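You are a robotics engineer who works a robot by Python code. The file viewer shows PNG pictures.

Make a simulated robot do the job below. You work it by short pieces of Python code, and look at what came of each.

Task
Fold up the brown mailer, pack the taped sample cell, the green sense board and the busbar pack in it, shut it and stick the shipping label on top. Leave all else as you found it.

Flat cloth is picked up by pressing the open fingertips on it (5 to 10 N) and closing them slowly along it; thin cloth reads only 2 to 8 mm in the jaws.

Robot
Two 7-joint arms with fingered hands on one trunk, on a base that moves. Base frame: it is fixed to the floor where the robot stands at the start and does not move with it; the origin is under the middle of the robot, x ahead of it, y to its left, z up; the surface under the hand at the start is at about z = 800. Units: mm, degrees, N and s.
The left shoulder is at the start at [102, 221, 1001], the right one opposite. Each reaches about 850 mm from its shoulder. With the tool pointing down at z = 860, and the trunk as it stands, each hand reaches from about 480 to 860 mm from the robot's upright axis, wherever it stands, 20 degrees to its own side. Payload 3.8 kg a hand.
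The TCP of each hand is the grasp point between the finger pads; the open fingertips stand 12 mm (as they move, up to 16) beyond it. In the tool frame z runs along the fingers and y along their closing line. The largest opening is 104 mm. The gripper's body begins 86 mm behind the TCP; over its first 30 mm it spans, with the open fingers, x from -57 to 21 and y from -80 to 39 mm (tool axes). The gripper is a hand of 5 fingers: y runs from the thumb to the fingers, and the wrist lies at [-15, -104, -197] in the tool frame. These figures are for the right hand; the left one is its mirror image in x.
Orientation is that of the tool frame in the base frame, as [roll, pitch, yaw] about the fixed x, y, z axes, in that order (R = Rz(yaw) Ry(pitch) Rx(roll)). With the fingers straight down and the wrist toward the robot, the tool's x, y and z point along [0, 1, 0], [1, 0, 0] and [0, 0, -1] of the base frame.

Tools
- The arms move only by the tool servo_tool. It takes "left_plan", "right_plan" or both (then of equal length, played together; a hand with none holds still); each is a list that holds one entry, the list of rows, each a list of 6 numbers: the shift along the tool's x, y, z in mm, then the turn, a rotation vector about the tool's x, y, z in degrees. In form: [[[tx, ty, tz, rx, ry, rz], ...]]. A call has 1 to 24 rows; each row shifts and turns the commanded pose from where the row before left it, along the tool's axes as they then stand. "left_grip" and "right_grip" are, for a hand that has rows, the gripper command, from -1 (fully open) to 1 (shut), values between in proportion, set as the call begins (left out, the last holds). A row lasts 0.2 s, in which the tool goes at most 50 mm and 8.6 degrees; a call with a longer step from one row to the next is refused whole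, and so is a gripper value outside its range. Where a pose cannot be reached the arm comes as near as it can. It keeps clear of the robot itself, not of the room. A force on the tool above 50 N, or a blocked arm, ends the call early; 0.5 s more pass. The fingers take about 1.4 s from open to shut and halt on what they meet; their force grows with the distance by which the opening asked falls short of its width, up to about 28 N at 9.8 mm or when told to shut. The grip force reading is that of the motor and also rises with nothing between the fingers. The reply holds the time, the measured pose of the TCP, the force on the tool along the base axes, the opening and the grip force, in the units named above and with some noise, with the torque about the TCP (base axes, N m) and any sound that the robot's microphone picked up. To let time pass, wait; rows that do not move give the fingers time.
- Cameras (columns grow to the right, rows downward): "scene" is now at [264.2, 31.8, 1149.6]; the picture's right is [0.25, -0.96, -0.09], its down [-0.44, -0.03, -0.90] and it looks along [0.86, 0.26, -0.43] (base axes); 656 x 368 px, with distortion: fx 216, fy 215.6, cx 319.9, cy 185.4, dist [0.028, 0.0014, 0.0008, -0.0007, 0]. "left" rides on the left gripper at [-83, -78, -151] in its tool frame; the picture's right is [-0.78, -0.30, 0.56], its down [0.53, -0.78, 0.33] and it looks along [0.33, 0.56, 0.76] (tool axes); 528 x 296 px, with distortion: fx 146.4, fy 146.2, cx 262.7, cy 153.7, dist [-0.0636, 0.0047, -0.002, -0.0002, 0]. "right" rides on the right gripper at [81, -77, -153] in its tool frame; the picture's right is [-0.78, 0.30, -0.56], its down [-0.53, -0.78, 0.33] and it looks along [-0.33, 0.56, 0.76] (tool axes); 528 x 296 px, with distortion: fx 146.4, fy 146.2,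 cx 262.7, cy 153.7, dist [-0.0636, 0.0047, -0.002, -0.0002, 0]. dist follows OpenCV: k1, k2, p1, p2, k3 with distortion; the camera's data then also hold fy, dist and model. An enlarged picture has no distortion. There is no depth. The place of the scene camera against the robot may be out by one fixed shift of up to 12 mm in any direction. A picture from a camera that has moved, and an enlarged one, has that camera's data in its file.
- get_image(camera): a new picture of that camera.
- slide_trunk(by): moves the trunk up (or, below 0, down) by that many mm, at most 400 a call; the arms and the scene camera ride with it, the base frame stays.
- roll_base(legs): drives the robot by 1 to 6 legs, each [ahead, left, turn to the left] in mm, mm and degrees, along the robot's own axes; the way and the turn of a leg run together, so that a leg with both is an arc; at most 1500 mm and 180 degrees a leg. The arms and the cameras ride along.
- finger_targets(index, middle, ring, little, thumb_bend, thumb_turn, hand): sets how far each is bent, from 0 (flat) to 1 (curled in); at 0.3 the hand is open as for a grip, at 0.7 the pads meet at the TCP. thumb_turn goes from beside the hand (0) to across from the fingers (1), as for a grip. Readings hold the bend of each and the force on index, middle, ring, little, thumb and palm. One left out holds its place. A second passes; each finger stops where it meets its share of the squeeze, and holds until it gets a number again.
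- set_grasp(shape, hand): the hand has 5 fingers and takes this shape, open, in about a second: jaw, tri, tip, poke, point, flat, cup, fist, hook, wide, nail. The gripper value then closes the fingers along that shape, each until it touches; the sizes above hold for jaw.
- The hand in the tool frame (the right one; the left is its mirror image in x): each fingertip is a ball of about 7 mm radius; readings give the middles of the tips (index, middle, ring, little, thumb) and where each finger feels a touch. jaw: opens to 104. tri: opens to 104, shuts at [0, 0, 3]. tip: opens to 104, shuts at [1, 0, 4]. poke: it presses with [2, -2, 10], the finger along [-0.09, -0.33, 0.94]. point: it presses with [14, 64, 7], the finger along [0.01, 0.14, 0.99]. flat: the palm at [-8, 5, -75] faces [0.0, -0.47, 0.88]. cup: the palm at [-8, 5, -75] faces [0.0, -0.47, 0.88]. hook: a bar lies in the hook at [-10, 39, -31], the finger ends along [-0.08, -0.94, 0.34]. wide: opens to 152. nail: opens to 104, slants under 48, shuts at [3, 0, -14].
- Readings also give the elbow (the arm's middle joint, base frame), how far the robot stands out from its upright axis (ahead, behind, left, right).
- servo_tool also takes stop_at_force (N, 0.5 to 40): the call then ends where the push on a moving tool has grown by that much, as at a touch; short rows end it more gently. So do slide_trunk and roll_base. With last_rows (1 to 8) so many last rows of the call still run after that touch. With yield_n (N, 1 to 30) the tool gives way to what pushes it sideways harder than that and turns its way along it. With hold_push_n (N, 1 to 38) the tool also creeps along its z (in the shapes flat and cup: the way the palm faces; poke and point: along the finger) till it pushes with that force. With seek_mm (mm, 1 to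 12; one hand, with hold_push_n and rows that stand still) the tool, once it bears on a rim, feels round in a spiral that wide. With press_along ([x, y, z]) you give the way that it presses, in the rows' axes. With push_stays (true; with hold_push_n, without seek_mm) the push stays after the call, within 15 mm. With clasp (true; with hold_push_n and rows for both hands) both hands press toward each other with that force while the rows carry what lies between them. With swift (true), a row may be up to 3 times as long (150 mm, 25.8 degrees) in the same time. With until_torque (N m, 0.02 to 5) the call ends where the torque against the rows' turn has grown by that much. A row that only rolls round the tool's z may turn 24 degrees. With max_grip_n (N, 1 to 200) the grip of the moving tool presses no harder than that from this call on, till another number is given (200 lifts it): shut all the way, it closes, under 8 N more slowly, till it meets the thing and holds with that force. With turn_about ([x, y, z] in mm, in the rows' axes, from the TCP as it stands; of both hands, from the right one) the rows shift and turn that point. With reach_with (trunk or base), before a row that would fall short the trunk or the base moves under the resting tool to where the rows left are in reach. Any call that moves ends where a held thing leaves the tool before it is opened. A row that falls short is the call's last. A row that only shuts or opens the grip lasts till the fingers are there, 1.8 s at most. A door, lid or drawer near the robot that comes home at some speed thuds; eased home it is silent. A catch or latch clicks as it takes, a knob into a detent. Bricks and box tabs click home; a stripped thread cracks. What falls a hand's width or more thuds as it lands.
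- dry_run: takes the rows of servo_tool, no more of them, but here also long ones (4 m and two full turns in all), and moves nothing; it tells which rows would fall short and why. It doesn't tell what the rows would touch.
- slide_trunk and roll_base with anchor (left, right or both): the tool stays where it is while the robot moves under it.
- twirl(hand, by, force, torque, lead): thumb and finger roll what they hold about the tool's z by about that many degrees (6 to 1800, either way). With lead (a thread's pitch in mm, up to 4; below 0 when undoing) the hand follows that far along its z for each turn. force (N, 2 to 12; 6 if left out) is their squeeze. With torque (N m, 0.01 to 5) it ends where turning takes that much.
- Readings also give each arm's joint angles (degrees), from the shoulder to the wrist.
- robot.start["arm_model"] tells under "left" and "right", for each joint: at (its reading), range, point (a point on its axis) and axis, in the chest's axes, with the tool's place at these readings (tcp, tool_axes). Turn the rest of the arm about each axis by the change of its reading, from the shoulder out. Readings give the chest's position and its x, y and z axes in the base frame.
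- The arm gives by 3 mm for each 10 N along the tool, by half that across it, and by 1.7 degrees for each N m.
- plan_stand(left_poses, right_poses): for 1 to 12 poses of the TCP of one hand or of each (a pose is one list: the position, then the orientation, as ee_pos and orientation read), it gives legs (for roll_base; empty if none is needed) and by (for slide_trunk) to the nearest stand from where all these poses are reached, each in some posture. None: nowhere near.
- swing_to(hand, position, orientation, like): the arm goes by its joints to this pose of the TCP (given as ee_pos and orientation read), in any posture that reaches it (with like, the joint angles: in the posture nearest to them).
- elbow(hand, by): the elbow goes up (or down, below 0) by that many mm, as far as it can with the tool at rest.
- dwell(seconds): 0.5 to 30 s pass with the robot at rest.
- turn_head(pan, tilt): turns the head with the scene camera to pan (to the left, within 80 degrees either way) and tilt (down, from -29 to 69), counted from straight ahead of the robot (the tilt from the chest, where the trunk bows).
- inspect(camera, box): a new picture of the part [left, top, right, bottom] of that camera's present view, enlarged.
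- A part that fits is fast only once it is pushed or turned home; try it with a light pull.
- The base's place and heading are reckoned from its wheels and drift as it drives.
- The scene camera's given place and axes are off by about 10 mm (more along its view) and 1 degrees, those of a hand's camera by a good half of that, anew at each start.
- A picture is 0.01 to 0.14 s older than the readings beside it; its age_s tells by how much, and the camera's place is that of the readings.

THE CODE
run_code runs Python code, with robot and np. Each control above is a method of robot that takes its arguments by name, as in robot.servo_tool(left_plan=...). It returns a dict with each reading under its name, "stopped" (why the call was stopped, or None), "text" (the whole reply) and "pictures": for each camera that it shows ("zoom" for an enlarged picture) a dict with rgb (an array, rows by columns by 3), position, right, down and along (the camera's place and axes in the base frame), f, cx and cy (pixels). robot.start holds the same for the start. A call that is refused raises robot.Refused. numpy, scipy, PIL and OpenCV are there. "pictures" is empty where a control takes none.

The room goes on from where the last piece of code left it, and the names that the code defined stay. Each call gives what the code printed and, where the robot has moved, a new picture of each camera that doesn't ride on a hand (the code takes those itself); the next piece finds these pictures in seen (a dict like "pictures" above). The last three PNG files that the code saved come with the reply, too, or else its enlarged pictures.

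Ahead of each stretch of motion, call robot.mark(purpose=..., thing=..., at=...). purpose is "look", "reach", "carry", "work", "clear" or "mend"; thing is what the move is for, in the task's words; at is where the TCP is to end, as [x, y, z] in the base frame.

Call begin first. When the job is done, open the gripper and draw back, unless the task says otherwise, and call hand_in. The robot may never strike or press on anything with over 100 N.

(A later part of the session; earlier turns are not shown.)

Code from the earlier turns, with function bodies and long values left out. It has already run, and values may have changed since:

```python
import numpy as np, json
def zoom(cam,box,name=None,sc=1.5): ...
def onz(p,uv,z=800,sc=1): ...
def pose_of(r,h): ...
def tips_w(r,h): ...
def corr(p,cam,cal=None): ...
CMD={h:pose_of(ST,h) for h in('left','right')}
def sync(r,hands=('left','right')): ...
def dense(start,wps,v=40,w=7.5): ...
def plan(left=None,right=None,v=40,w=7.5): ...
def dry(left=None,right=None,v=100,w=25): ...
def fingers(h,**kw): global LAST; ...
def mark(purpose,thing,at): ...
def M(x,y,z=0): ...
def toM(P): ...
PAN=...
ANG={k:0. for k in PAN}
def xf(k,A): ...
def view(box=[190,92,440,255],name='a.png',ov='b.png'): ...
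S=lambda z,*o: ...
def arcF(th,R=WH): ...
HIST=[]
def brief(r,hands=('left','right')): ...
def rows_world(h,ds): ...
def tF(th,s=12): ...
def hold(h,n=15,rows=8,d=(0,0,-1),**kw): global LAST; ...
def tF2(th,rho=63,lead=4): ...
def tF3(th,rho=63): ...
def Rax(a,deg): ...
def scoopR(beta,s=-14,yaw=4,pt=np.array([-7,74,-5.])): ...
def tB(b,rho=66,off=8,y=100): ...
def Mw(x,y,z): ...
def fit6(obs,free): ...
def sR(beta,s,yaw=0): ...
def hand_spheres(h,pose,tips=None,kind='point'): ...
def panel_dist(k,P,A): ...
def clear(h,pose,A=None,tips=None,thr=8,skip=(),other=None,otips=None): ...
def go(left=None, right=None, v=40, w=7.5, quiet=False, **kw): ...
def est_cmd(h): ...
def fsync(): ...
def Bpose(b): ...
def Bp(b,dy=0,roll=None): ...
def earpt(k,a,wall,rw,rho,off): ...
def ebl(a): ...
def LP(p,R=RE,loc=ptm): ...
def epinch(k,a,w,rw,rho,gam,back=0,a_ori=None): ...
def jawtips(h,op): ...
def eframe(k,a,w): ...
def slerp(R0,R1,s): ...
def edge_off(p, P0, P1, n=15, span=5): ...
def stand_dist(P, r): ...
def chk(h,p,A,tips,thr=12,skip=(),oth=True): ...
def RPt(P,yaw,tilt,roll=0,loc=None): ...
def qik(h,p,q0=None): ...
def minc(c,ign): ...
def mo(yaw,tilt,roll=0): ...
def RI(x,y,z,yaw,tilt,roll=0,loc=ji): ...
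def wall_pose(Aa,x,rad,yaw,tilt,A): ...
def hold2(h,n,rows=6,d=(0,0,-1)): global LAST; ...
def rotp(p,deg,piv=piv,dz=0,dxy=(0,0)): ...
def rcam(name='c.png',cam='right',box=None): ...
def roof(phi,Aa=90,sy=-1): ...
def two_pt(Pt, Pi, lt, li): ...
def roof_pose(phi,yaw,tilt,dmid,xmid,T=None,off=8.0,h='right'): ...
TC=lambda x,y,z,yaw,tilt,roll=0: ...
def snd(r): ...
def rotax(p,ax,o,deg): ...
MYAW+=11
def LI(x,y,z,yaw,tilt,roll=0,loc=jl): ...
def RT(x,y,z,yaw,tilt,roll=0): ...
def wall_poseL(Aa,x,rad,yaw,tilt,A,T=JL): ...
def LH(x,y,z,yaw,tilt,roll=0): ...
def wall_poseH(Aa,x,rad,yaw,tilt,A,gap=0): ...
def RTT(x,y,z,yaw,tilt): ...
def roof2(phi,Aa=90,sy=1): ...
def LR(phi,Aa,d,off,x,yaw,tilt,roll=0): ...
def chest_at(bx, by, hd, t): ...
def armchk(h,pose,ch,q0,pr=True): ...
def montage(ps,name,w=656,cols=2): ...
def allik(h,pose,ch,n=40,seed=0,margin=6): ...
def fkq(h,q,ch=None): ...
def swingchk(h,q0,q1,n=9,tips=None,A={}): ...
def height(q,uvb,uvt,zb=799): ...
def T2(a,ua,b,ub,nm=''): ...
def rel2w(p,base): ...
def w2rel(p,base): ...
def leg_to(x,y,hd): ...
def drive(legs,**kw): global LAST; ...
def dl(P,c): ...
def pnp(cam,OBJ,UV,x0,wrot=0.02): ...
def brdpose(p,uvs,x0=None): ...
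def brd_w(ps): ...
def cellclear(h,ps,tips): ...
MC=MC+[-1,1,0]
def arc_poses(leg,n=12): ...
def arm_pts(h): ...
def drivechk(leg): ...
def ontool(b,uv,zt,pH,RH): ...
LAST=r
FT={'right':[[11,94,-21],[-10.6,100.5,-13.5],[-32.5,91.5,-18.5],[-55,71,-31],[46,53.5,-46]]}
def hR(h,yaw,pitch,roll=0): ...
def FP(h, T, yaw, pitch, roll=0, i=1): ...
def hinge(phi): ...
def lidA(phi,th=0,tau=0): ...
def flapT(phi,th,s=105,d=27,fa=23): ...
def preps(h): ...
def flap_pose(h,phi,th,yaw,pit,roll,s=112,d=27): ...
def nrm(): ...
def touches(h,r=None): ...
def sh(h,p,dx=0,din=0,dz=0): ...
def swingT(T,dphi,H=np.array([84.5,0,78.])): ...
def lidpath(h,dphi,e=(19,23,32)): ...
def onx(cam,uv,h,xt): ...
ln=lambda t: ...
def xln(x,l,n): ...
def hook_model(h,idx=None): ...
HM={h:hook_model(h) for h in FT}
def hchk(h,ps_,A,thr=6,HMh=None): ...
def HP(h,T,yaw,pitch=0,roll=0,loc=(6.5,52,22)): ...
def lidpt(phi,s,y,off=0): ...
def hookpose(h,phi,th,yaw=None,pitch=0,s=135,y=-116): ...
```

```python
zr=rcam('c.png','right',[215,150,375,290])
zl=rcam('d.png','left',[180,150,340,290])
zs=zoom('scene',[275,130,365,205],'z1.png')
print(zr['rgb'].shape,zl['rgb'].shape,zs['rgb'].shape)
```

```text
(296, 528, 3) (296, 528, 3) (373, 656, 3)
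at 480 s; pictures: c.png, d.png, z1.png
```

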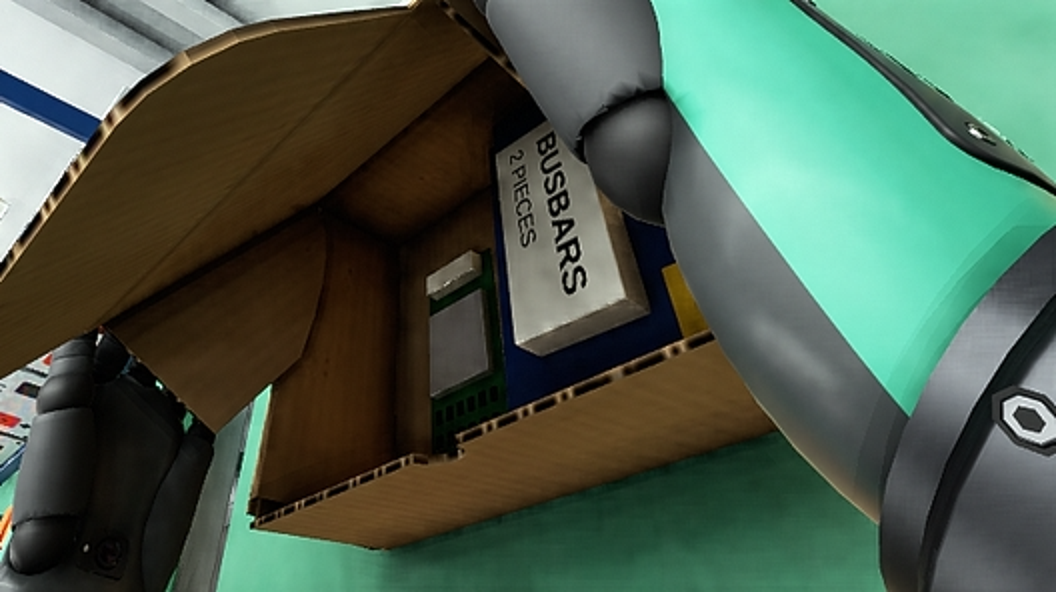

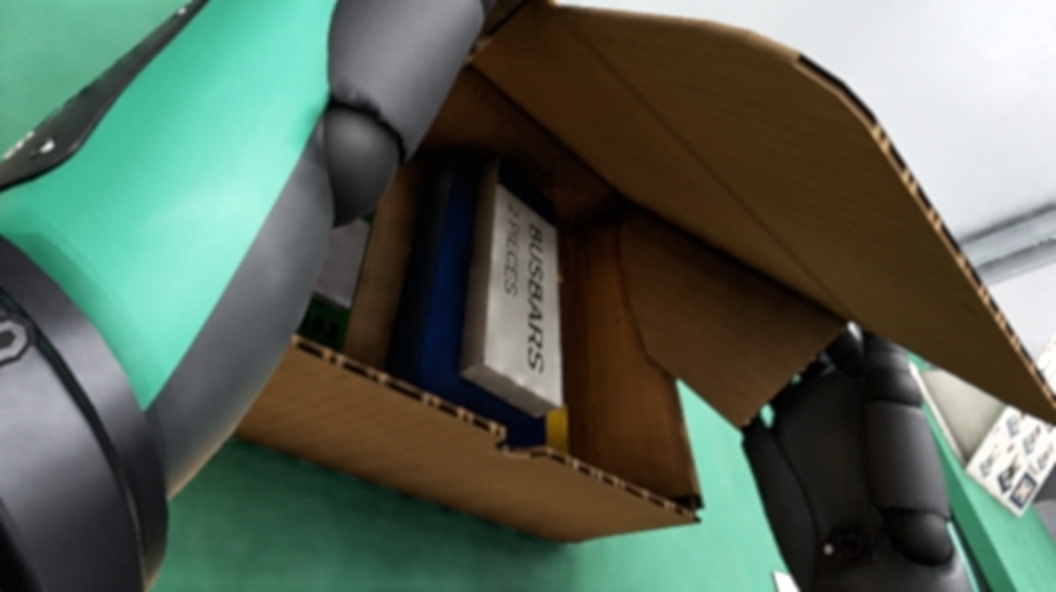

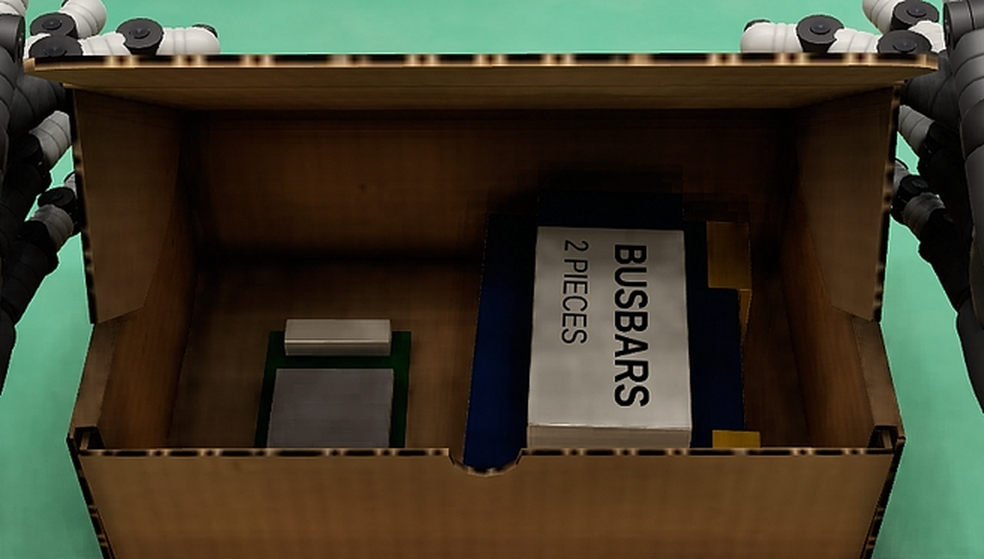

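```python
np.set_printoptions(precision=1,suppress=True,linewidth=160)
for uv in [(487,213),(750,222),(712,432),(760,432)]:
    print(uv,toM(onz(zs,uv,799+3+27,1.5)))
for uv in [(80,452),(893,452),(449,452),(521,452)]:
    print('wall top',uv,toM(onz(zs,uv,799+78,1.5)))
print('busbar near', toM(T2(zr,(516,343),zl,(478,365),'bl')), toM(T2(zr,(630,298),zl,(561,407),'br')))
print(type(HM),HM.keys() if isinstance(HM,dict) else None)
print(HM['right'])
hm0=hook_model('right',0.0) 
print(hm0)
np.set_printoptions(precision=2)
print(hR('right',0,0,0));print(hR('right',0,0,90));print(hR('right',25,-30,90))
print(lidA(39,90,0)); print(hinge(39), lidpt(39,158.6,0), lidpt(39,158.6,0,10))
print(FP('right',(-60,0,250),25,-30,90,1))
```

```text
1,  -39.4],
       [ -10.7,   80.6,  -36.9],
       [ -10.7,   84.2,  -34.3],
       [ -10.8,   87.7,  -31.8],
       [ -10.8,   91.3,  -29.2],
       [ -10.9,   94.8,  -26.7],
       [ -10.9,   98.4,  -24.1],
       [ -11. ,  101.9,  -21.6],
       [ -11. ,  105.5,  -19. ],
       [ -27. ,   30.9,  -72.6],
       [ -27.3,   34.4,  -70. ],
       [ -27.5,   37.9,  -67.5],
       [ -27.8,   41.5,  -64.9],
       [ -28.1,   45. ,  -62.3],
       [ -28.3,   48.5,  -59.8],
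       [ -28.6,   52.1,  -57.2],
       [ -28.8,   55.6,  -54.7],
       [ -29.1,   59.1,  -52.1],
       [ -29.4,   62.7,  -49.6],
       [ -29.6,   66.2,  -47. ],
       [ -29.9,   69.7,  -44.5],
       [ -30.2,   73.3,  -41.9],
       [ -30.4,   76.8,  -39.3],
       [ -30.7,   80.3,  -36.8],
       [ -30.9,   83.9,  -34.2],
       [ -31.2,   87.4,  -31.7],
       [ -31.5,   90.9,  -29.1],
       [ -31.7,   94.5,  -26.6],
       [ -32. ,   98. ,  -24. ],
       [ -43. ,   30.9,  -72.6],
       [ -43.9,   34.3,  -69.8],
       [ -44.8,   37.7,  -67.1],
       [ -45.8,   41.2,  -64.4],
       [ -46.7,   44.6,  -61.6],
       [ -47.6,   48. ,  -58.9],
       [ -48.5,   51.5,  -56.2],
       [ -49.5,   54.9,  -53.4],
       [ -50.4,   58.3,  -50.7],
       [ -51.3,   61.8,  -47.9],
       [ -52.2,   65.2,  -45.2],
       [ -53.2,   68.6,  -42.5],
       [ -54.1,   72.1,  -39.7],
       [ -55. ,   75.5,  -37. ],
       [   2. ,   23.5,  -79.9],
       [   2. ,   19.5,  -82. ],
       [   2. ,   15.4,  -84.2],
       [   2. ,   11.4,  -86.3],
       [   1.9,    7.4,  -88.4],
       [   1.9,    3.4,  -90.6],
       [   1.9,   -0.6,  -92.7],
       [   1.9,   -4.6,  -94.8],
       [   1.9,   -8.6,  -96.9],
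       [   1.9,  -12.6,  -99.1],
       [   1.8,  -16.6, -101.2],
       [   1.8,  -20.6, -103.3],
       [   1.8,  -24.6, -105.5],
       [   1.8,  -28.6, -107.6],
       [ -12. ,   23.5,  -79.9],
       [ -11.9,   19.5,  -82. ],
       [ -11.8,   15.4,  -84.2],
       [ -11.7,   11.4,  -86.3],
       [ -11.6,    7.4,  -88.4],
       [ -11.5,    3.4,  -90.6],
       [ -11.4,   -0.6,  -92.7],
       [ -11.4,   -4.6,  -94.8],
       [ -11.3,   -8.6,  -96.9],
       [ -11.2,  -12.6,  -99.1],
       [ -11.1,  -16.6, -101.2],
       [ -11. ,  -20.6, -103.3],
       [ -10.9,  -24.6, -105.5],
       [ -10.8,  -28.6, -107.6],
       [ -26. ,   23.5,  -79.9],
       [ -25.8,   19.5,  -82. ],
       [ -25.6,   15.4,  -84.2],
       [ -25.4,   11.4,  -86.3],
       [ -25.2,    7.4,  -88.4],
       [ -25. ,    3.4,  -90.6],
       [ -24.8,   -0.6,  -92.7],
       [ -24.6,   -4.6,  -94.8],
       [ -24.4,   -8.6,  -96.9],
       [ -24.2,  -12.6,  -99.1],
       [ -24. ,  -16.6, -101.2],
       [ -23.8,  -20.6, -103.3],
       [ -23.6,  -24.6, -105.5],
       [ -23.4,  -28.6, -107.6],
       [ -40. ,   23.5,  -79.9],
       [ -39.7,   19.5,  -82. ],
       [ -39.4,   15.4,  -84.2],
       [ -39.1,   11.4,  -86.3],
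       [ -38.8,    7.4,  -88.4],
       [ -38.5,    3.4,  -90.6],
       [ -38.2,   -0.6,  -92.7],
       [ -37.8,   -4.6,  -94.8],
       [ -37.5,   -8.6,  -96.9],
       [ -37.2,  -12.6,  -99.1],
       [ -36.9,  -16.6, -101.2],
       [ -36.6,  -20.6, -103.3],
       [ -36.3,  -24.6, -105.5],
       [ -36. ,  -28.6, -107.6],
       [  20. ,  -35.7,  -94.3],
       [  22. ,  -31.6,  -92.2],
       [  24. ,  -27.5,  -90. ],
       [  26. ,  -23.5,  -87.9],
       [  28. ,  -19.4,  -85.7],
       [  30. ,  -15.4,  -83.6],
       [  30. ,  -15.4,  -83.6],
       [  31.5,  -10.8,  -81.4],
       [  33. ,   -6.3,  -79.3],
       [  34.5,   -1.8,  -77.2],
       [  36. ,    2.8,  -75.1],
       [  36. ,    2.8,  -75.1],
       [  36.6,    6.9,  -73. ],
       [  37.2,   11.1,  -70.9],
       [  37.9,   15.2,  -68.9],
       [  38.5,   19.3,  -66.8],
       [  39.1,   23.5,  -64.8],
       [  39.8,   27.6,  -62.7],
       [  40.4,   31.8,  -60.6],
       [  41. ,   35.9,  -58.6],
       [  41. ,   35.9,  -58.6],
       [  41. ,   40.3,  -56.2],
       [  41. ,   44.7,  -53.9],
       [  41. ,   49.2,  -51.5],
       [  41. ,   53.6,  -49.2],
       [  41. ,   58. ,  -46.9],
       [ -15. ,  -46.5, -127.3],
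       [ -15. ,  -50.4, -130.7],
       [ -15. ,  -54.2, -134.1],
       [ -15. ,  -58.1, -137.6],
       [ -15. ,  -62. , -141. ],
       [ -15. ,  -62. , -141. ],
       [ -15. ,  -64.6, -144.5],
       [ -15. ,  -67.2, -148. ],
       [ -15. ,  -69.9, -151.5],
       [ -15. ,  -72.5, -155. ],
       [ -15. ,  -75.1, -158.5],
       [ -15. ,  -77.8, -162. ],
       [ -15. ,  -80.4, -165.5],
       [ -15. ,  -83. , -169. ],
       [ -15. ,  -85.6, -172.5],
       [ -15. ,  -88.2, -176. ],
       [ -15. ,  -90.9, -179.5],
       [ -15. ,  -93.5, -183. ],
       [ -15. ,  -96.1, -186.5],
       [ -15. ,  -98.8, -190. ],
       [ -15. , -101.4, -193.5],
       [ -15. , -104. , -197. ],
       [  86. ,  -83. , -162. ]]), array([10. ,  9.9,  9.8,  9.6,  9.5,  9.4,  9.2,  9.1,  9. ,  9. ,  8.8,  8.5,  8.2,  8. ,  8. ,  7.7,  7.3,  7. , 10. ,  9.9,  9.7,  9.6,  9.5,  9.4,  9.2,
        9.1,  9. ,  8.8,  8.7,  8.6,  8.5,  8.3,  8.2,  8.1,  7.9,  7.8,  7.7,  7.6,  7.4,  7.3, 10. ,  9.9,  9.7,  9.6,  9.4,  9.3,  9.1,  9. ,  8.9,  8.7,
        8.6,  8.4,  8.3,  8.2,  8. ,  7.9,  7.7,  7.6,  7.4,  7.3, 10. ,  9.8,  9.6,  9.4,  9.2,  9. ,  8.8,  8.5,  8.3,  8.1,  7.9,  7.7,  7.5,  7.3, 15. ,
       15.2, 15.3, 15.5, 15.6, 15.8, 15.9, 16.1, 16.2, 16.4, 16.5, 16.7, 16.8, 17. , 15. , 15.2, 15.3, 15.5, 15.6, 15.8, 15.9, 16.1, 16.2, 16.4, 16.5, 16.7,
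       16.8, 17. , 15. , 15.2, 15.3, 15.5, 15.6, 15.8, 15.9, 16.1, 16.2, 16.4, 16.5, 16.7, 16.8, 17. , 15. , 15.2, 15.3, 15.5, 15.6, 15.8, 15.9, 16.1, 16.2,
       16.4, 16.5, 16.7, 16.8, 17. , 14. , 14.6, 15.2, 15.8, 16.4, 17. , 17. , 15.5, 14. , 12.5, 11. , 11. , 10.8, 10.5, 10.2, 10. ,  9.8,  9.5,  9.2,  9. ,
        9. ,  8.6,  8.2,  7.8,  7.4,  7. , 27. , 29.2, 31.5, 33.8, 36. , 36. , 36.6, 37.2, 37.9, 38.5, 39.1, 39.8, 40.4, 41. , 41.6, 42.2, 42.9, 43.5, 44.1,
       44.8, 45.4, 46. , 25. ]), array(['idx', 'idx', 'idx', 'idx', 'idx', 'idx', 'idx', 'idx', 'idx', 'idx', 'idx', 'idx', 'idx', 'idx', 'idx', 'idx', 'idx', 'idx', 'mid', 'mid', 'mid',
       'mid', 'mid', 'mid', 'mid', 'mid', 'mid', 'mid', 'mid', 'mid', 'mid', 'mid', 'mid', 'mid', 'mid', 'mid', 'mid', 'mid', 'mid', 'mid', 'ring', 'ring',
       'ring', 'ring', 'ring', 'ring', 'ring', 'ring', 'ring', 'ring', 'ring', 'ring', 'ring', 'ring', 'ring', 'ring', 'ring', 'ring', 'ring', 'ring', 'lit',
       'lit', 'lit', 'lit', 'lit', 'lit', 'lit', 'lit', 'lit', 'lit', 'lit', 'lit', 'lit', 'lit', 'palm', 'palm', 'palm', 'palm', 'palm', 'palm', 'palm',
       'palm', 'palm', 'palm', 'palm', 'palm', 'palm', 'palm', 'palm', 'palm', 'palm', 'palm', 'palm', 'palm', 'palm', 'palm', 'palm', 'palm', 'palm', 'palm',
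       'palm', 'palm', 'palm', 'palm', 'palm', 'palm', 'palm', 'palm', 'palm', 'palm', 'palm', 'palm', 'palm', 'palm', 'palm', 'palm', 'palm', 'palm', 'palm',
       'palm', 'palm', 'palm', 'palm', 'palm', 'palm', 'palm', 'palm', 'palm', 'palm', 'palm', 'thumb', 'thumb', 'thumb', 'thumb', 'thumb', 'thumb', 'thumb',
       'thumb', 'thumb', 'thumb', 'thumb', 'thumb', 'thumb', 'thumb', 'thumb', 'thumb', 'thumb', 'thumb', 'thumb', 'thumb', 'thumb', 'thumb', 'thumb', 'thumb',
       'thumb', 'thumb', 'wrist', 'wrist', 'wrist', 'wrist', 'wrist', 'wrist', 'wrist', 'wrist', 'wrist', 'wrist', 'wrist', 'wrist', 'wrist', 'wrist', 'wrist',
       'wrist', 'wrist', 'wrist', 'wrist', 'wrist', 'wrist', 'wrist', 'cam'], dtype='<U5'))
[[ 0.    0.89  0.46]
 [ 0.   -0.46  0.89]
 [ 1.    0.    0.  ]]
[[-0.01  0.88  0.47]
 [ 1.    0.01  0.01]
 [ 0.    0.47 -0.88]]
[[-0.43  0.48  0.76]
 [ 0.9   0.23  0.37]
 [ 0.    0.85 -0.53]]
{'B': np.float64(89.0), 'lid': np.float64(52.0), 'dL': 90, 'dR': 90, 'tuck': 0}
(array([83.65,  0.  , 78.29]), np.float64(89.0)) [-39.61   0.   178.1 ] [-33.31   0.   185.87]
(array([601.59, 380.19, 949.66]), array([[-0.43,  0.48,  0.76],
       [ 0.9 ,  0.23,  0.37],
       [ 0.  ,  0.85, -0.53]]))
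at 480 s; pictures: none, as the robot has not moved
```

```python
np.set_printoptions(precision=1,suppress=True,linewidth=160)
for uv in [(487,213),(750,222),(712,432),(760,432)]:
    print(uv,toM(onz(zs,uv,799+3+27,1.5)))
for uv in [(80,452),(893,452),(449,452),(521,452)]:
    print('wall top',uv,toM(onz(zs,uv,799+78,1.5)))
print('busbar near', toM(T2(zr,(516,343),zl,(478,365),'bl')), toM(T2(zr,(630,298),zl,(561,407),'br')))
P,Rr,N=hook_model('right',0.0)
print(P[N=='idx'])
P,Rr,N=HM['right']
print(P[N=='idx'])
```

```text
(487, 213) [96.4 13.5 30. ]
(750, 222) [ 89.8 -94.8  30. ]
(712, 432) [-25.8 -67.5  30. ]
(760, 432) [-25.9 -84.9  30. ]
wall top (80, 452) [-75.3 144.8  78. ]
wall top (893, 452) [ -77.5 -115.4   78. ]
wall top (449, 452) [-76.3  26.7  78. ]
wall top (521, 452) [-76.5   3.7  78. ]
bl [647.4 370.5 845.4] [array([-1.7, -3.6]), array([-1.4,  3.6])]
br [645.5 314.4 847. ] [array([-3.7, -6.1]), array([-1.5,  5.2])]
busbar near [-54.8 -16.9  46.4] [-57.3 -73.   48. ]
[[  8.   31.8 -72.1]
 [  7.9  33.8 -67.9]
 [  7.8  35.8 -63.7]
 [  7.6  37.8 -59.5]
 [  7.5  39.9 -55.4]
 [  7.4  41.9 -51.2]
 [  7.2  43.9 -47. ]
 [  7.1  45.9 -42.8]
 [  7.   47.9 -38.6]
 [  7.   47.9 -38.6]
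 [  6.9  47.7 -32.8]
 [  6.8  47.4 -27. ]
 [  6.6  47.2 -21.2]
 [  6.5  46.9 -15.4]
 [  6.5  46.9 -15.4]
 [  6.3  46.3  -9.3]
 [  6.2  45.7  -3.2]
 [  6.   45.1   2.9]]
[[  8.   31.8 -72.1]
 [  7.9  33.8 -67.9]
 [  7.8  35.8 -63.7]
 [  7.6  37.8 -59.5]
 [  7.5  39.9 -55.4]
 [  7.4  41.9 -51.2]
 [  7.2  43.9 -47. ]
 [  7.1  45.9 -42.8]
 [  7.   47.9 -38.6]
 [  7.   47.9 -38.6]
 [  6.9  47.7 -32.8]
 [  6.8  47.4 -27. ]
 [  6.6  47.2 -21.2]
 [  6.5  46.9 -15.4]
 [  6.5  46.9 -15.4]
 [  6.3  46.3  -9.3]
 [  6.2  45.7  -3.2]
 [  6.   45.1   2.9]]
at 480 s; pictures: none, as the robot has not moved
```

```python
print('notchL',toM(T2(zr,(421,458),zl,(501,440),'nl')),'notchR',toM(T2(zr,(460,439),zl,(553,453),'nr')))
zc=corr(zs,'scene')
for uv in [(80,452),(893,452),(449,452),(521,452)]:
    print('wall top',uv,toM(onz(zc,uv,799+78,1.5)))
for uv in [(487,213),(750,222)]:
    print('cell far',uv,toM(onz(zc,uv,799+3+27,1.5)))
# flat-hand model
def flat_model(h):
    P,Rr,N=[np.array(a) for a in HM[h]]
    P=P.copy(); k=np.where(N=='idx')[0]
    a=P[k[0]].copy(); b=np.array(FT[h][0],float)
    P[k]=a+np.linspace(0,1,len(k))[:,None]*(b-a)
    return P,Rr,N
FM={h:flat_model(h) for h in ('left','right')}
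A=lidA(39,90,0)
for h in ('left','right'):
    print(h,hchk(h,pose_of(LAST,h) if True else None,A,6))
```

```text
nl [605.8 391.7 879.1] [array([-1.6, -5.5]), array([-1.6,  5.7])]
nr [606.1 368.4 882.9] [array([-2.5, -7.2]), array([-1.7,  6.9])]
notchL [-96.2   4.7  80.1] notchR [-96.1 -18.6  83.9]
wall top (80, 452) [-85.7 124.4  78. ]
wall top (893, 452) [ -87. -122.   78.]
wall top (449, 452) [-86.3  12.4  78. ]
wall top (521, 452) [-86.4  -9.4  78. ]
cell far (487, 213) [76.5  1.3 30. ]
cell far (750, 222) [  70.6 -101.2   30. ]
left {'lid:idx': np.float64(-4.1), 'dL:idx': np.float64(-4.1)}
right {'lid:idx': np.float64(-3.5), 'dR:idx': np.float64(-3.5)}
at 480 s; pictures: none, as the robot has not moved
```

```python
from scipy.spatial.transform import Rotation as Rot
def Ry_(a): return Rot.from_euler('y',a,degrees=True).as_matrix()
RZM=Rot.from_euler('z',MYAW,degrees=True).as_matrix()
def flatR(yaw,pitch):   # yaw within the finger plane, then pitch about the box's y
    return RZM@Ry_(pitch)@RZM.T@hR('right',yaw,0,90)
MID=np.array(FT['right'][1],float)
def flatP(T,yaw,pitch):
    R=flatR(yaw,pitch); return (M(*T)-R@MID,R)
def tuckpt(phi,tau,r,y=0,off=0):
    c=lidpt(phi,158.6,y); e=np.radians(phi-tau)
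    return c+r*np.array([-np.cos(e),0,np.sin(e)])+off*np.array([np.sin(e),0,np.cos(e)])
def tau_touch(pose,phi,model=None):
    # smallest tau at which the tuck is clear of the right hand
    P,Rr,N=model or FM['right']; W=np.array([toM(pose[0]+pose[1]@p) for p in P])
    c=lidpt(phi,158.6,0)
    for tau in np.arange(125,-1,-0.5):
        e=np.radians(phi-tau); d=np.array([-np.cos(e),np.sin(e)])
        q=W[:,[0,2]]-c[[0,2]]; t=np.clip(q@d,0,72.5); dist=np.linalg.norm(q-t[:,None]*d,axis=1)-Rr-1.5
        dist[np.abs(W[:,1])>115]=99
        k=dist.argmin()
        if dist[k]<0: return tau,N[k],round(t[k],1)
    return None
PH=39
print([tuckpt(PH,t,72.5) for t in (0,20,40,65,103)])
YW=12; Y0=-25
Cpath=[((-62,Y0,268),-36),((-60,Y0,245),-36),((-60,Y0,215),-36),((-64,Y0,190),-34),((-72,Y0,168),-26),((-77,Y0,152),-14),((-77,Y0,141),-6),((-72,Y0,133),0)]
for T,p in Cpath:
    ps=flatP(T,YW,p); w=toM(ps[0]+ps[1]@np.array([-15,-104,-197.]))
    tt=tau_touch(ps,PH)
    print(T,p,tt,'wrist',w,hchk('right',ps,lidA(PH,90,tt[0]+1 if tt else 0),8,FM['right']))
```

```text
[array([-95.9,   0. , 223.7]), array([-108.2,    0. ,  201.7]), array([-112.1,    0. ,  176.8]), array([-104.8,    0. ,  146.3]), array([-71.4,   0. , 112.9])]
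(-62, -25, 268) -36 None wrist [-308.2  -84.7  161.9] {}
(-60, -25, 245) -36 (np.float64(19.0), np.str_('thumb'), np.float64(72.5)) wrist [-306.2  -84.7  138.9] {'tuck:thumb': np.float64(0.2), 'tuck:mid': np.float64(4.4), 'tuck:lit': np.float64(4.7), 'tuck:ring': np.float64(4.9), 'tuck:idx': np.float64(3.7)}
(-60, -25, 215) -36 (np.float64(45.5), np.str_('thumb'), np.float64(72.5)) wrist [-306.2  -84.7  108.9] {'tuck:thumb': np.float64(0.3), 'tuck:mid': np.float64(5.4), 'tuck:lit': np.float64(5.8), 'tuck:ring': np.float64(5.8), 'tuck:idx': np.float64(4.7)}
(-64, -25, 190) -34 (np.float64(57.0), np.str_('idx'), np.float64(72.5)) wrist [-313.7  -84.7   92.5] {'tuck:thumb': np.float64(2.0), 'tuck:mid': np.float64(1.6), 'tuck:lit': np.float64(1.6), 'tuck:ring': np.float64(2.0), 'tuck:idx': np.float64(0.6)}
(-72, -25, 168) -26 (np.float64(71.0), np.str_('mid'), np.float64(32.5)) wrist [-332.9  -84.7  106.3] {'tuck:mid': np.float64(-0.0), 'tuck:lit': np.float64(4.8), 'tuck:ring': np.float64(1.4), 'tuck:idx': np.float64(2.8)}
(-77, -25, 152) -14 (np.float64(85.0), np.str_('mid'), np.float64(44.5)) wrist [-345.   -84.7  145.8] {'tuck:mid': np.float64(0.3), 'tuck:ring': np.float64(3.4)}
(-77, -25, 141) -6 (np.float64(93.5), np.str_('mid'), np.float64(51.7)) wrist [-343.3  -84.7  172.2] {'tuck:mid': np.float64(0.5), 'tuck:ring': np.float64(4.5)}
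(-72, -25, 133) 0 (np.float64(102.5), np.str_('mid'), np.float64(54.6)) wrist [-333.5  -84.7  191.9] {'tuck:mid': np.float64(0.6), 'tuck:ring': np.float64(4.9)}
at 480 s; pictures: none, as the robot has not moved
```

```python
def midT(ps): return toM(ps[0]+ps[1]@MID)
def rowposes(start,rows):
    p,R=np.array(start[0],float),np.array(start[1],float); out=[]
    for rw in rows:
        p=p+R@np.array(rw[:3]); R=R@Rot.from_rotvec(rw[3:],degrees=True).as_matrix(); out.append((p.copy(),R.copy()))
    return out
print(midT(CMD['right']))
def gp(T,yaw,pitch,roll):
    R=hR('right',yaw,pitch,roll); return (M(*T)-R@MID,R)
B=[gp((30,-158,165),3,-6,8),gp((0,-165,215),5,-18,35),gp((-45,-130,268),8,-30,68),flatP((-60,-70,278),YW,-36),flatP((-62,-22,268),YW,-36)]
d_=dense(CMD['right'],B,40,7.5)
print(type(d_),len(d_),type(d_[0]))
pl_=plan(right=B)
print(type(pl_), pl_.keys() if isinstance(pl_,dict) else None)
```

```text
[  49.4 -130.8  140.3]
<class 'list'> 17 <class 'tuple'>
<class 'tuple'> None
at 480 s; pictures: none, as the robot has not moved
```

```python
B=[gp((30,-160,165),3,-6,8),gp((-2,-168,215),5,-18,35),gp((-45,-132,270),8,-30,68),flatP((-60,-70,280),YW,-36),flatP((-62,-22,268),YW,-36)]
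Y0=-20
Cw=[flatP((T[0],Y0,T[2]),YW,p) for T,p in Cpath[1:]]
A=lidA(39,90,0)
for i,ps in enumerate(dense(CMD['right'],B,40,7.5)):
    print(i,midT(ps),hchk('right',ps,A,12,FM['right']),'cam',toM(ps[0]+ps[1]@np.array([86,-83,-162.])))
print('left cam',toM(CMD['left'][0]+CMD['left'][1]@np.array([-86,-83,-162.])))
print(dry(right=B+Cw,v=60,w=14))
```

```text
0 [  39.9 -145.7  152.6] {} cam [-196.3 -188.7  239.7]
1 [  30. -160.  165.] {} cam [-211.  -196.6  241.4]
2 [  23. -164.  178.] {} cam [-222.7 -188.8  243.4]
3 [  15.3 -166.7  190.8] {} cam [-234.2 -180.9  243.6]
4 [   7.  -168.   203.2] {} cam [-245.4 -173.1  242.2]
5 [  -2. -168.  215.] {} cam [-256.3 -165.5  239.1]
6 [ -10.1 -162.8  227.5] {} cam [-265.  -149.2  237.5]
7 [ -18.5 -156.5  239.4] {} cam [-272.9 -133.4  234.1]
8 [ -27.2 -149.3  250.5] {} cam [-279.8 -118.1  229.2]
9 [ -36.1 -141.1  260.7] {} cam [-285.9 -103.6  222.9]
10 [ -45. -132.  270.] {} cam [-290.9  -90.1  215.2]
11 [ -49.1 -117.3  274.2] {} cam [-290.4  -71.5  204.2]
12 [ -53.  -102.   277.3] {} cam [-289.   -54.2  191.9]
13 [-56.7 -86.2 279.2] {} cam [-286.5  -38.1  178.7]
14 [-60. -70. 280.] {} cam [-283.1  -23.6  164.6]
15 [-61. -46. 274.] {} cam [-284.1    0.4  158.6]
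16 [-62. -22. 268.] {'tuck:idx': np.float64(11.1)} cam [-285.1   24.4  152.6]
left cam [-181.6  180.8  237.3]
every row is in reach
right fingertips at the last pose, as now bent (base frame): [[584.0, 376.0, 884.0], [631.0, 369.0, 934.0], [626.0, 346.0, 934.0], [605.0, 318.0, 935.0], [564.0, 407.0, 935.0]]
{'stopped': None, 'text': 'every row is in reach\nright fingertips at the last pose, as now bent (base frame): [[584.0, 376.0, 884.0], [631.0, 369.0, 934.0], [626.0, 346.0, 934.0], [605.0, 318.0, 935.0], [564.0, 407.0, 935.0]]', 'every row is in reach': '', 'right fingertips at the last pose, as now bent (base frame)': [[584.0, 376.0, 884.0], [631.0, 369.0, 934.0], [626.0, 346.0, 934.0], [605.0, 318.0, 935.0], [564.0, 407.0, 935.0]], 'pictures': {}}
at 480 s; pictures: scene
```

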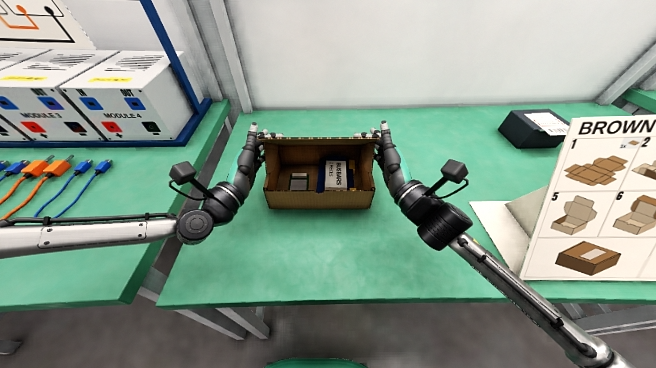

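```python
mark('reach','tuck flap of the mailer',B[-1][0])
fingers('right',index=0.0)
r=go(right=B,v=40,w=8)
print(touches('left'),touches('right'))
print('mid',midT(pose_of(LAST,'right')),LAST['right_joint angles'],LAST['right_elbow'],LAST['left_finger forces'],LAST['right_fingertips'])
z=zoom('scene',[235,70,405,220],'z1.png'); pl=rcam('c.png','left'); pr=rcam('d.png','right')
```

```text
right [[10.4, 79.6, -8.7], [-10.7, 106.1, -19.4], [-32.0, 98.0, -24.0], [-55.4, 75.4, -37.3], [40.2, 56.3, -47.1]] [0.16, 0.0, 0.0, 0.01, 0.33, 0.04] [0.0, 0.0, 0.1, 0.0, 0.1, 0.0] None
t 485.3 stopped: None
right pos [612.6, 361.1, 961.7] ori [116.3, 6.9, 100.4] F [0.4, 0.0, 0.3] T [0.01, 0.0, -0.01] w 38.4 g 0.1 ff [0.1, 0.0, 0.0, 0.0, 0.1, 0.0]
  > stops so far: 1
  lag right [ 1.6  2.8 -2.1] 0.3 q [13.2, 34.1, -48.5, 129.3, -64.0, -47.0, 73.0] elb [219.5, 32.8, 900.5] tip [-63.3  -9.1 213.2] [11.2, 95.6, -24.4] touch None
  other left [1.3, 1.3, 1.3] [  2.3  83.9 158.5]
[[-7.3, 114.4, 158.6], None, None, None, None] []
mid [-60.9 -19.5 266.1] [13.2, 34.1, -48.5, 129.3, -64.0, -47.0, 73.0] [219.5, 32.8, 900.5] [0.9, 0.0, 0.0, 0.0, 0.0, 0.1] [[11.2, 95.6, -24.4], [-10.7, 106.1, -19.4], [-32.0, 98.0, -24.0], [-55.4, 75.4, -37.3], [40.8, 57.1, -46.7]]
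at 485 s; pictures: scene, z1.png, c.png, d.png
```

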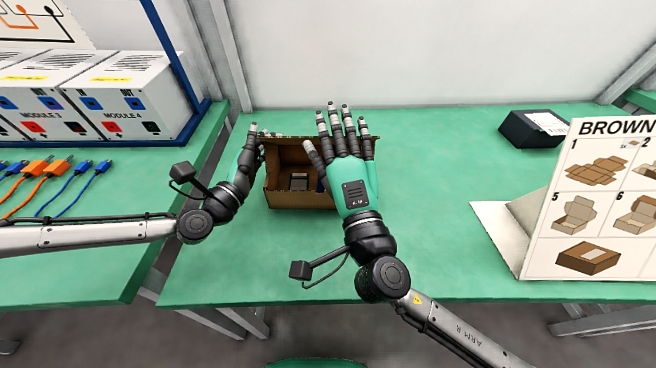

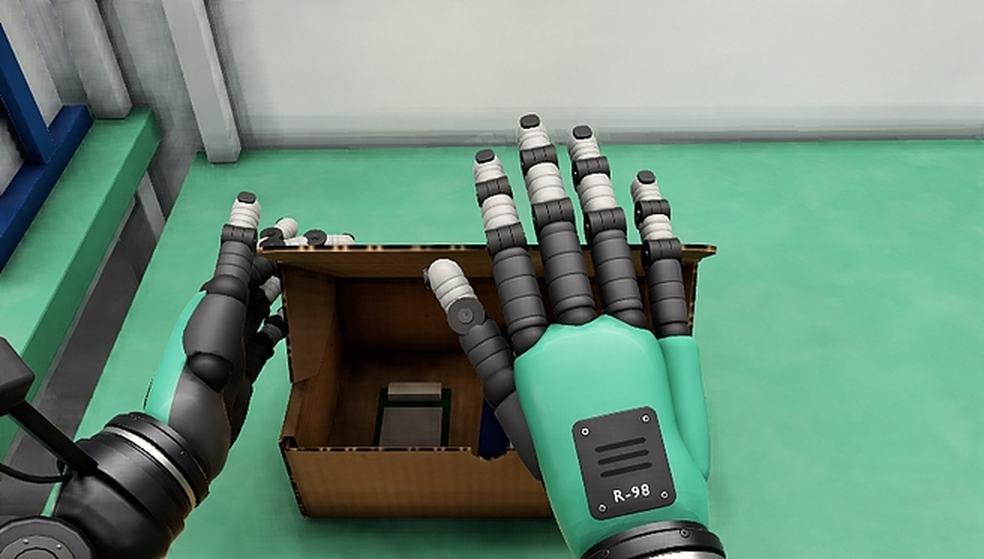

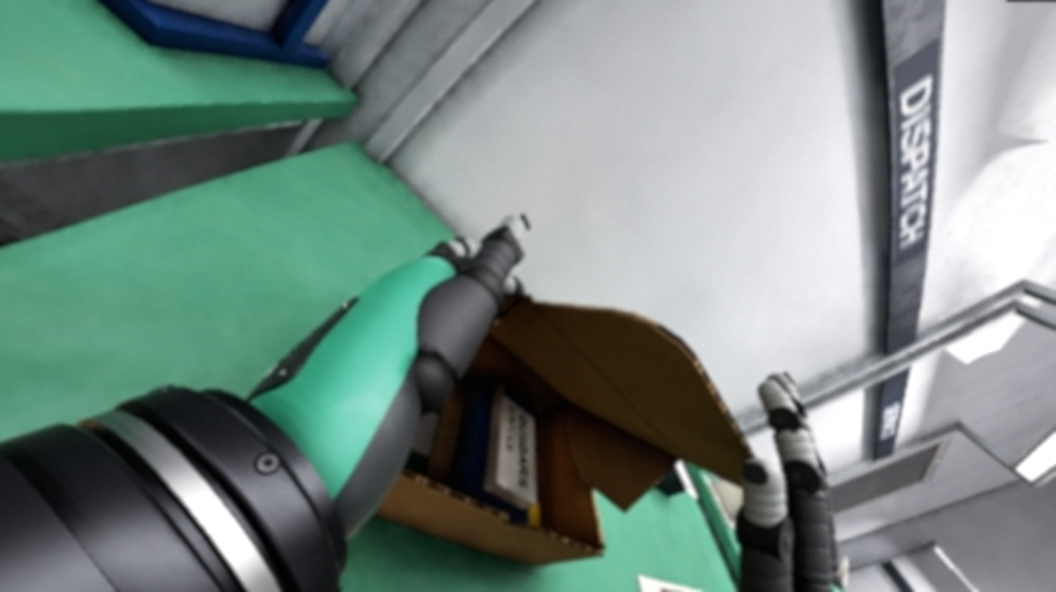

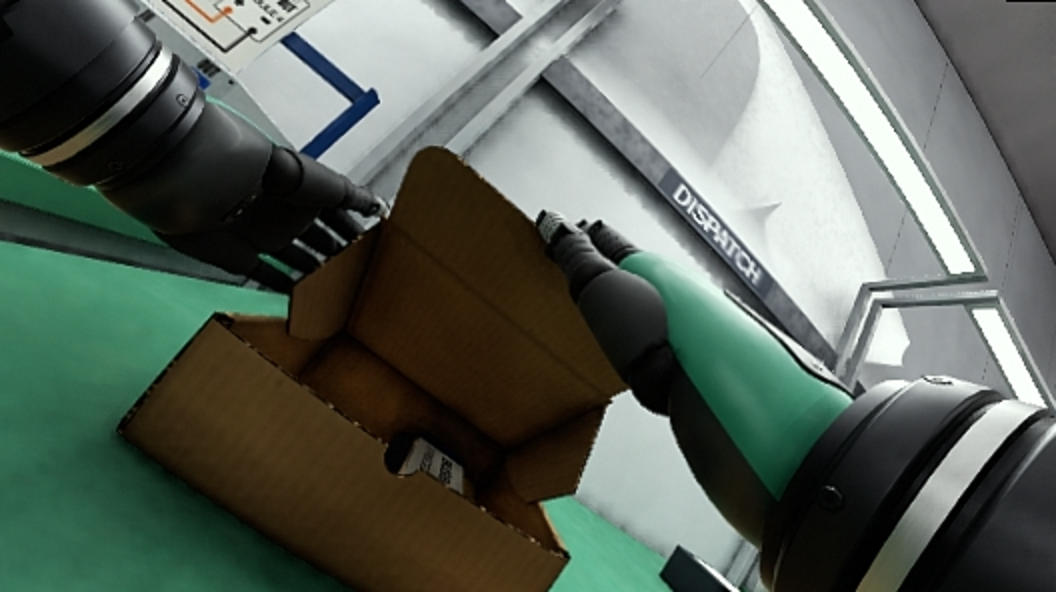

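```python
sync(LAST,('right',))
mark('work','tuck flap of the mailer',Cw[2][0])
r=go(right=Cw[:3],v=9,w=4)
print(touches('left'),touches('right'))
print('mid',midT(pose_of(LAST,'right')),LAST['left_finger forces'],LAST['right_finger forces'])
z=zoom('scene',[235,70,405,220],'z1.png'); pl=rcam('c.png','left'); pr=rcam('d.png','right')
```

```text
t 487.7 stopped: None
right pos [601.0, 358.8, 893.3] ori [117.8, 6.7, 100.4] F [-6.1, -0.7, 3.8] T [0.13, -0.27, 0.08] w 37.3 g 2.7 ff [5.9, 0.1, 0.0, 0.1, 0.0, 0.0]
  > stops so far: 1
  lag right [-4.4 -1.5  6.4] 0.8 q [8.7, 34.7, -51.0, 121.7, -76.9, -46.2, 86.5] elb [200.7, 34.2, 900.4] tip [-73.6 -11.3 144. ] [13.9, 95.3, -23.8] touch [[11.7, 62.8, -47.6], None, None, None, None]
  other left [0.0, -0.3, 0.5] [ -0.6  84.7 158.7]
[] [[-117.5, -9.9, 170.2], None, None, None, None]
mid [-69.8 -21.7 196.9] [0.0, 0.0, 0.1, 0.1, 0.0, 0.0] [5.9, 0.1, 0.0, 0.1, 0.0, 0.0]
at 488 s; pictures: scene, z1.png, c.png, d.png
```

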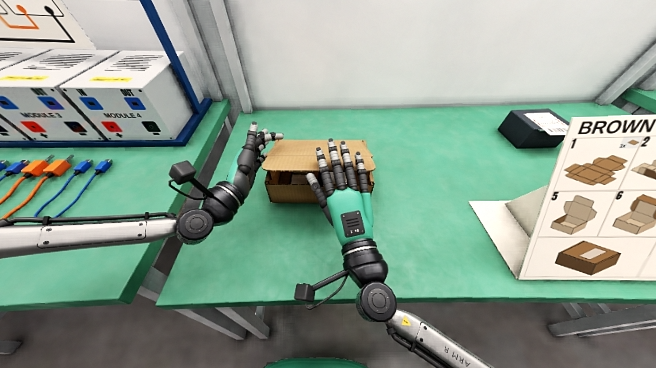

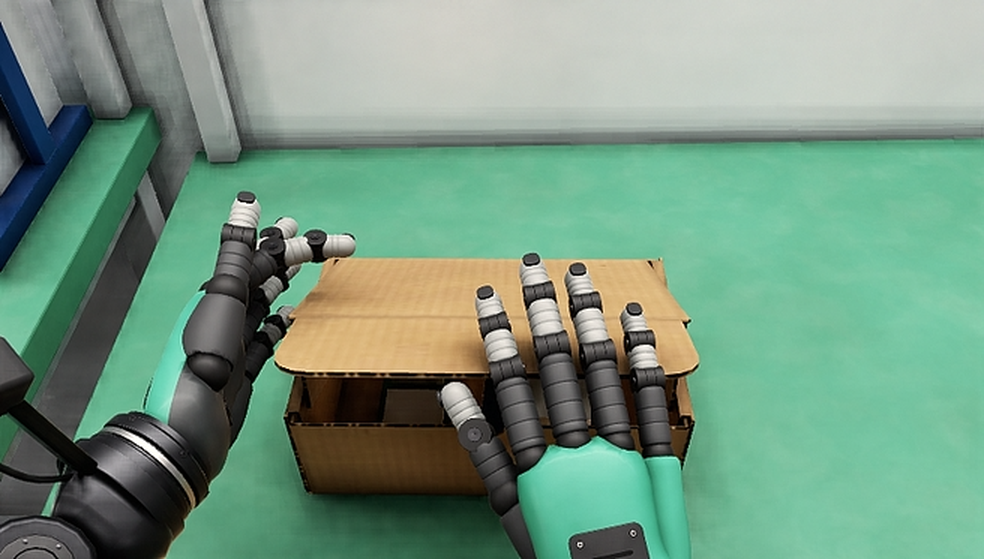

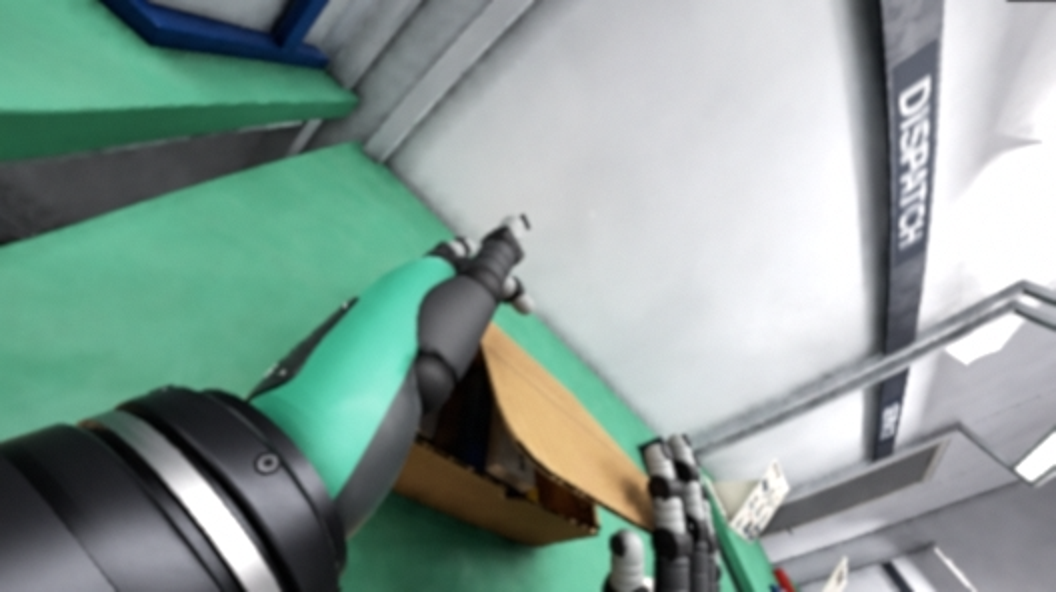

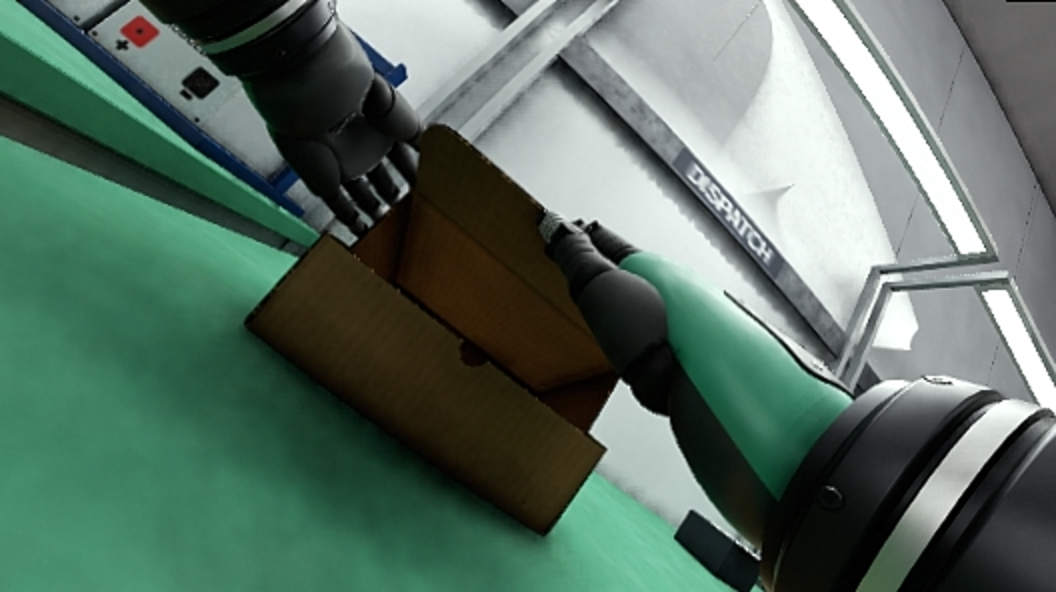

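```python
from scipy.optimize import least_squares
def boxpt(name,par):
    dx,dy,dyaw,phi,tau=par
    k,y=name
    if k=='wt': p=np.array([-88.2,y,77.5])
    elif k=='wb': p=np.array([-84,y,0])
    elif k=='bt': p=np.array([84,y,79.5])
    elif k=='cr': p=lidpt(phi,158.6,y,1.5)
    elif k=='tip': p=tuckpt(phi,tau,72.5,y,0)
    c,s=np.cos(np.radians(dyaw)),np.sin(np.radians(dyaw))
    return M(dx+c*p[0]-s*p[1],dy+s*p[0]+c*p[1],p[2])
def pinproj(p,P):
    d=np.array(P)-np.array(p['position']); zz=d@np.array(p['along'])
    return np.array([p['cx']+p['f']*(d@np.array(p['right']))/zz,p['cy']+p['f']*(d@np.array(p['down']))/zz])
def boxfit(zc,obs,x0,sc=1.5,extra=None):
    def res(par):
        o=[pinproj(zc,boxpt(n,par))*sc-np.array(uv) for n,uv in obs]
        o=np.concatenate(o)
        o=np.concatenate([o,1e-3*(par-np.array(x0))])
        if extra: o=np.concatenate([o,extra(par)])
        return o
    s=least_squares(res,x0); print('par',s.x,'res',s.fun[:2*len(obs)].round(0)); return s.x
zc=corr(z,'scene')
obs=[(('wt',122),(287,424)),(('wt',-122),(694,425)),(('wb',124),(306,493)),(('bt',122),(327,260)),(('bt',-122),(662,260)),(('cr',114),(290,316)),(('cr',-114),(689,321)),(('tip',92),(312,376)),(('tip',-92),(668,376))]
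par=boxfit(zc,obs,[0,0,0,25,3])
print(tuckpt(par[3],par[4],72.5)+[par[0],par[1],0])
```

```text
par [18.9 -0.9 -0.9 23.5  5.4] res [ 6.  2. -7.  4.  6.  3.  6. -5. -8. -3.  4.  1. -2. -2. -7. -1.  3.  2.]
[-111.8   -0.9  164.1]
at 488 s; pictures: none, as the robot has not moved
```

```python
for a,b,zz in [((304,516),(306,493),0),((279,449),(287,424),78)]:
    print(toM(onz(zc,a,799+zz,1.5)),toM(onz(zc,b,799+zz,1.5)))
print(toM(onz(zc,(694,425),799+78,1.5)),toM(onz(zc,(327,260),799+80,1.5)),toM(onz(zc,(662,260),799+80,1.5)))
z2=zoom('scene',[255,120,385,210],'z1.png')
print(z2['rgb'].shape)
```

```text
[-80.  127.7   0. ] [-60.4 129.3   0. ]
[-86. 128.  78.] [-65.7 126.5  78. ]
[ -67.9 -125.9   78. ] [ 98.7 123.3  80. ] [  96.8 -129.1   80. ]
(373, 656, 3)
at 488 s; pictures: z1.png
```

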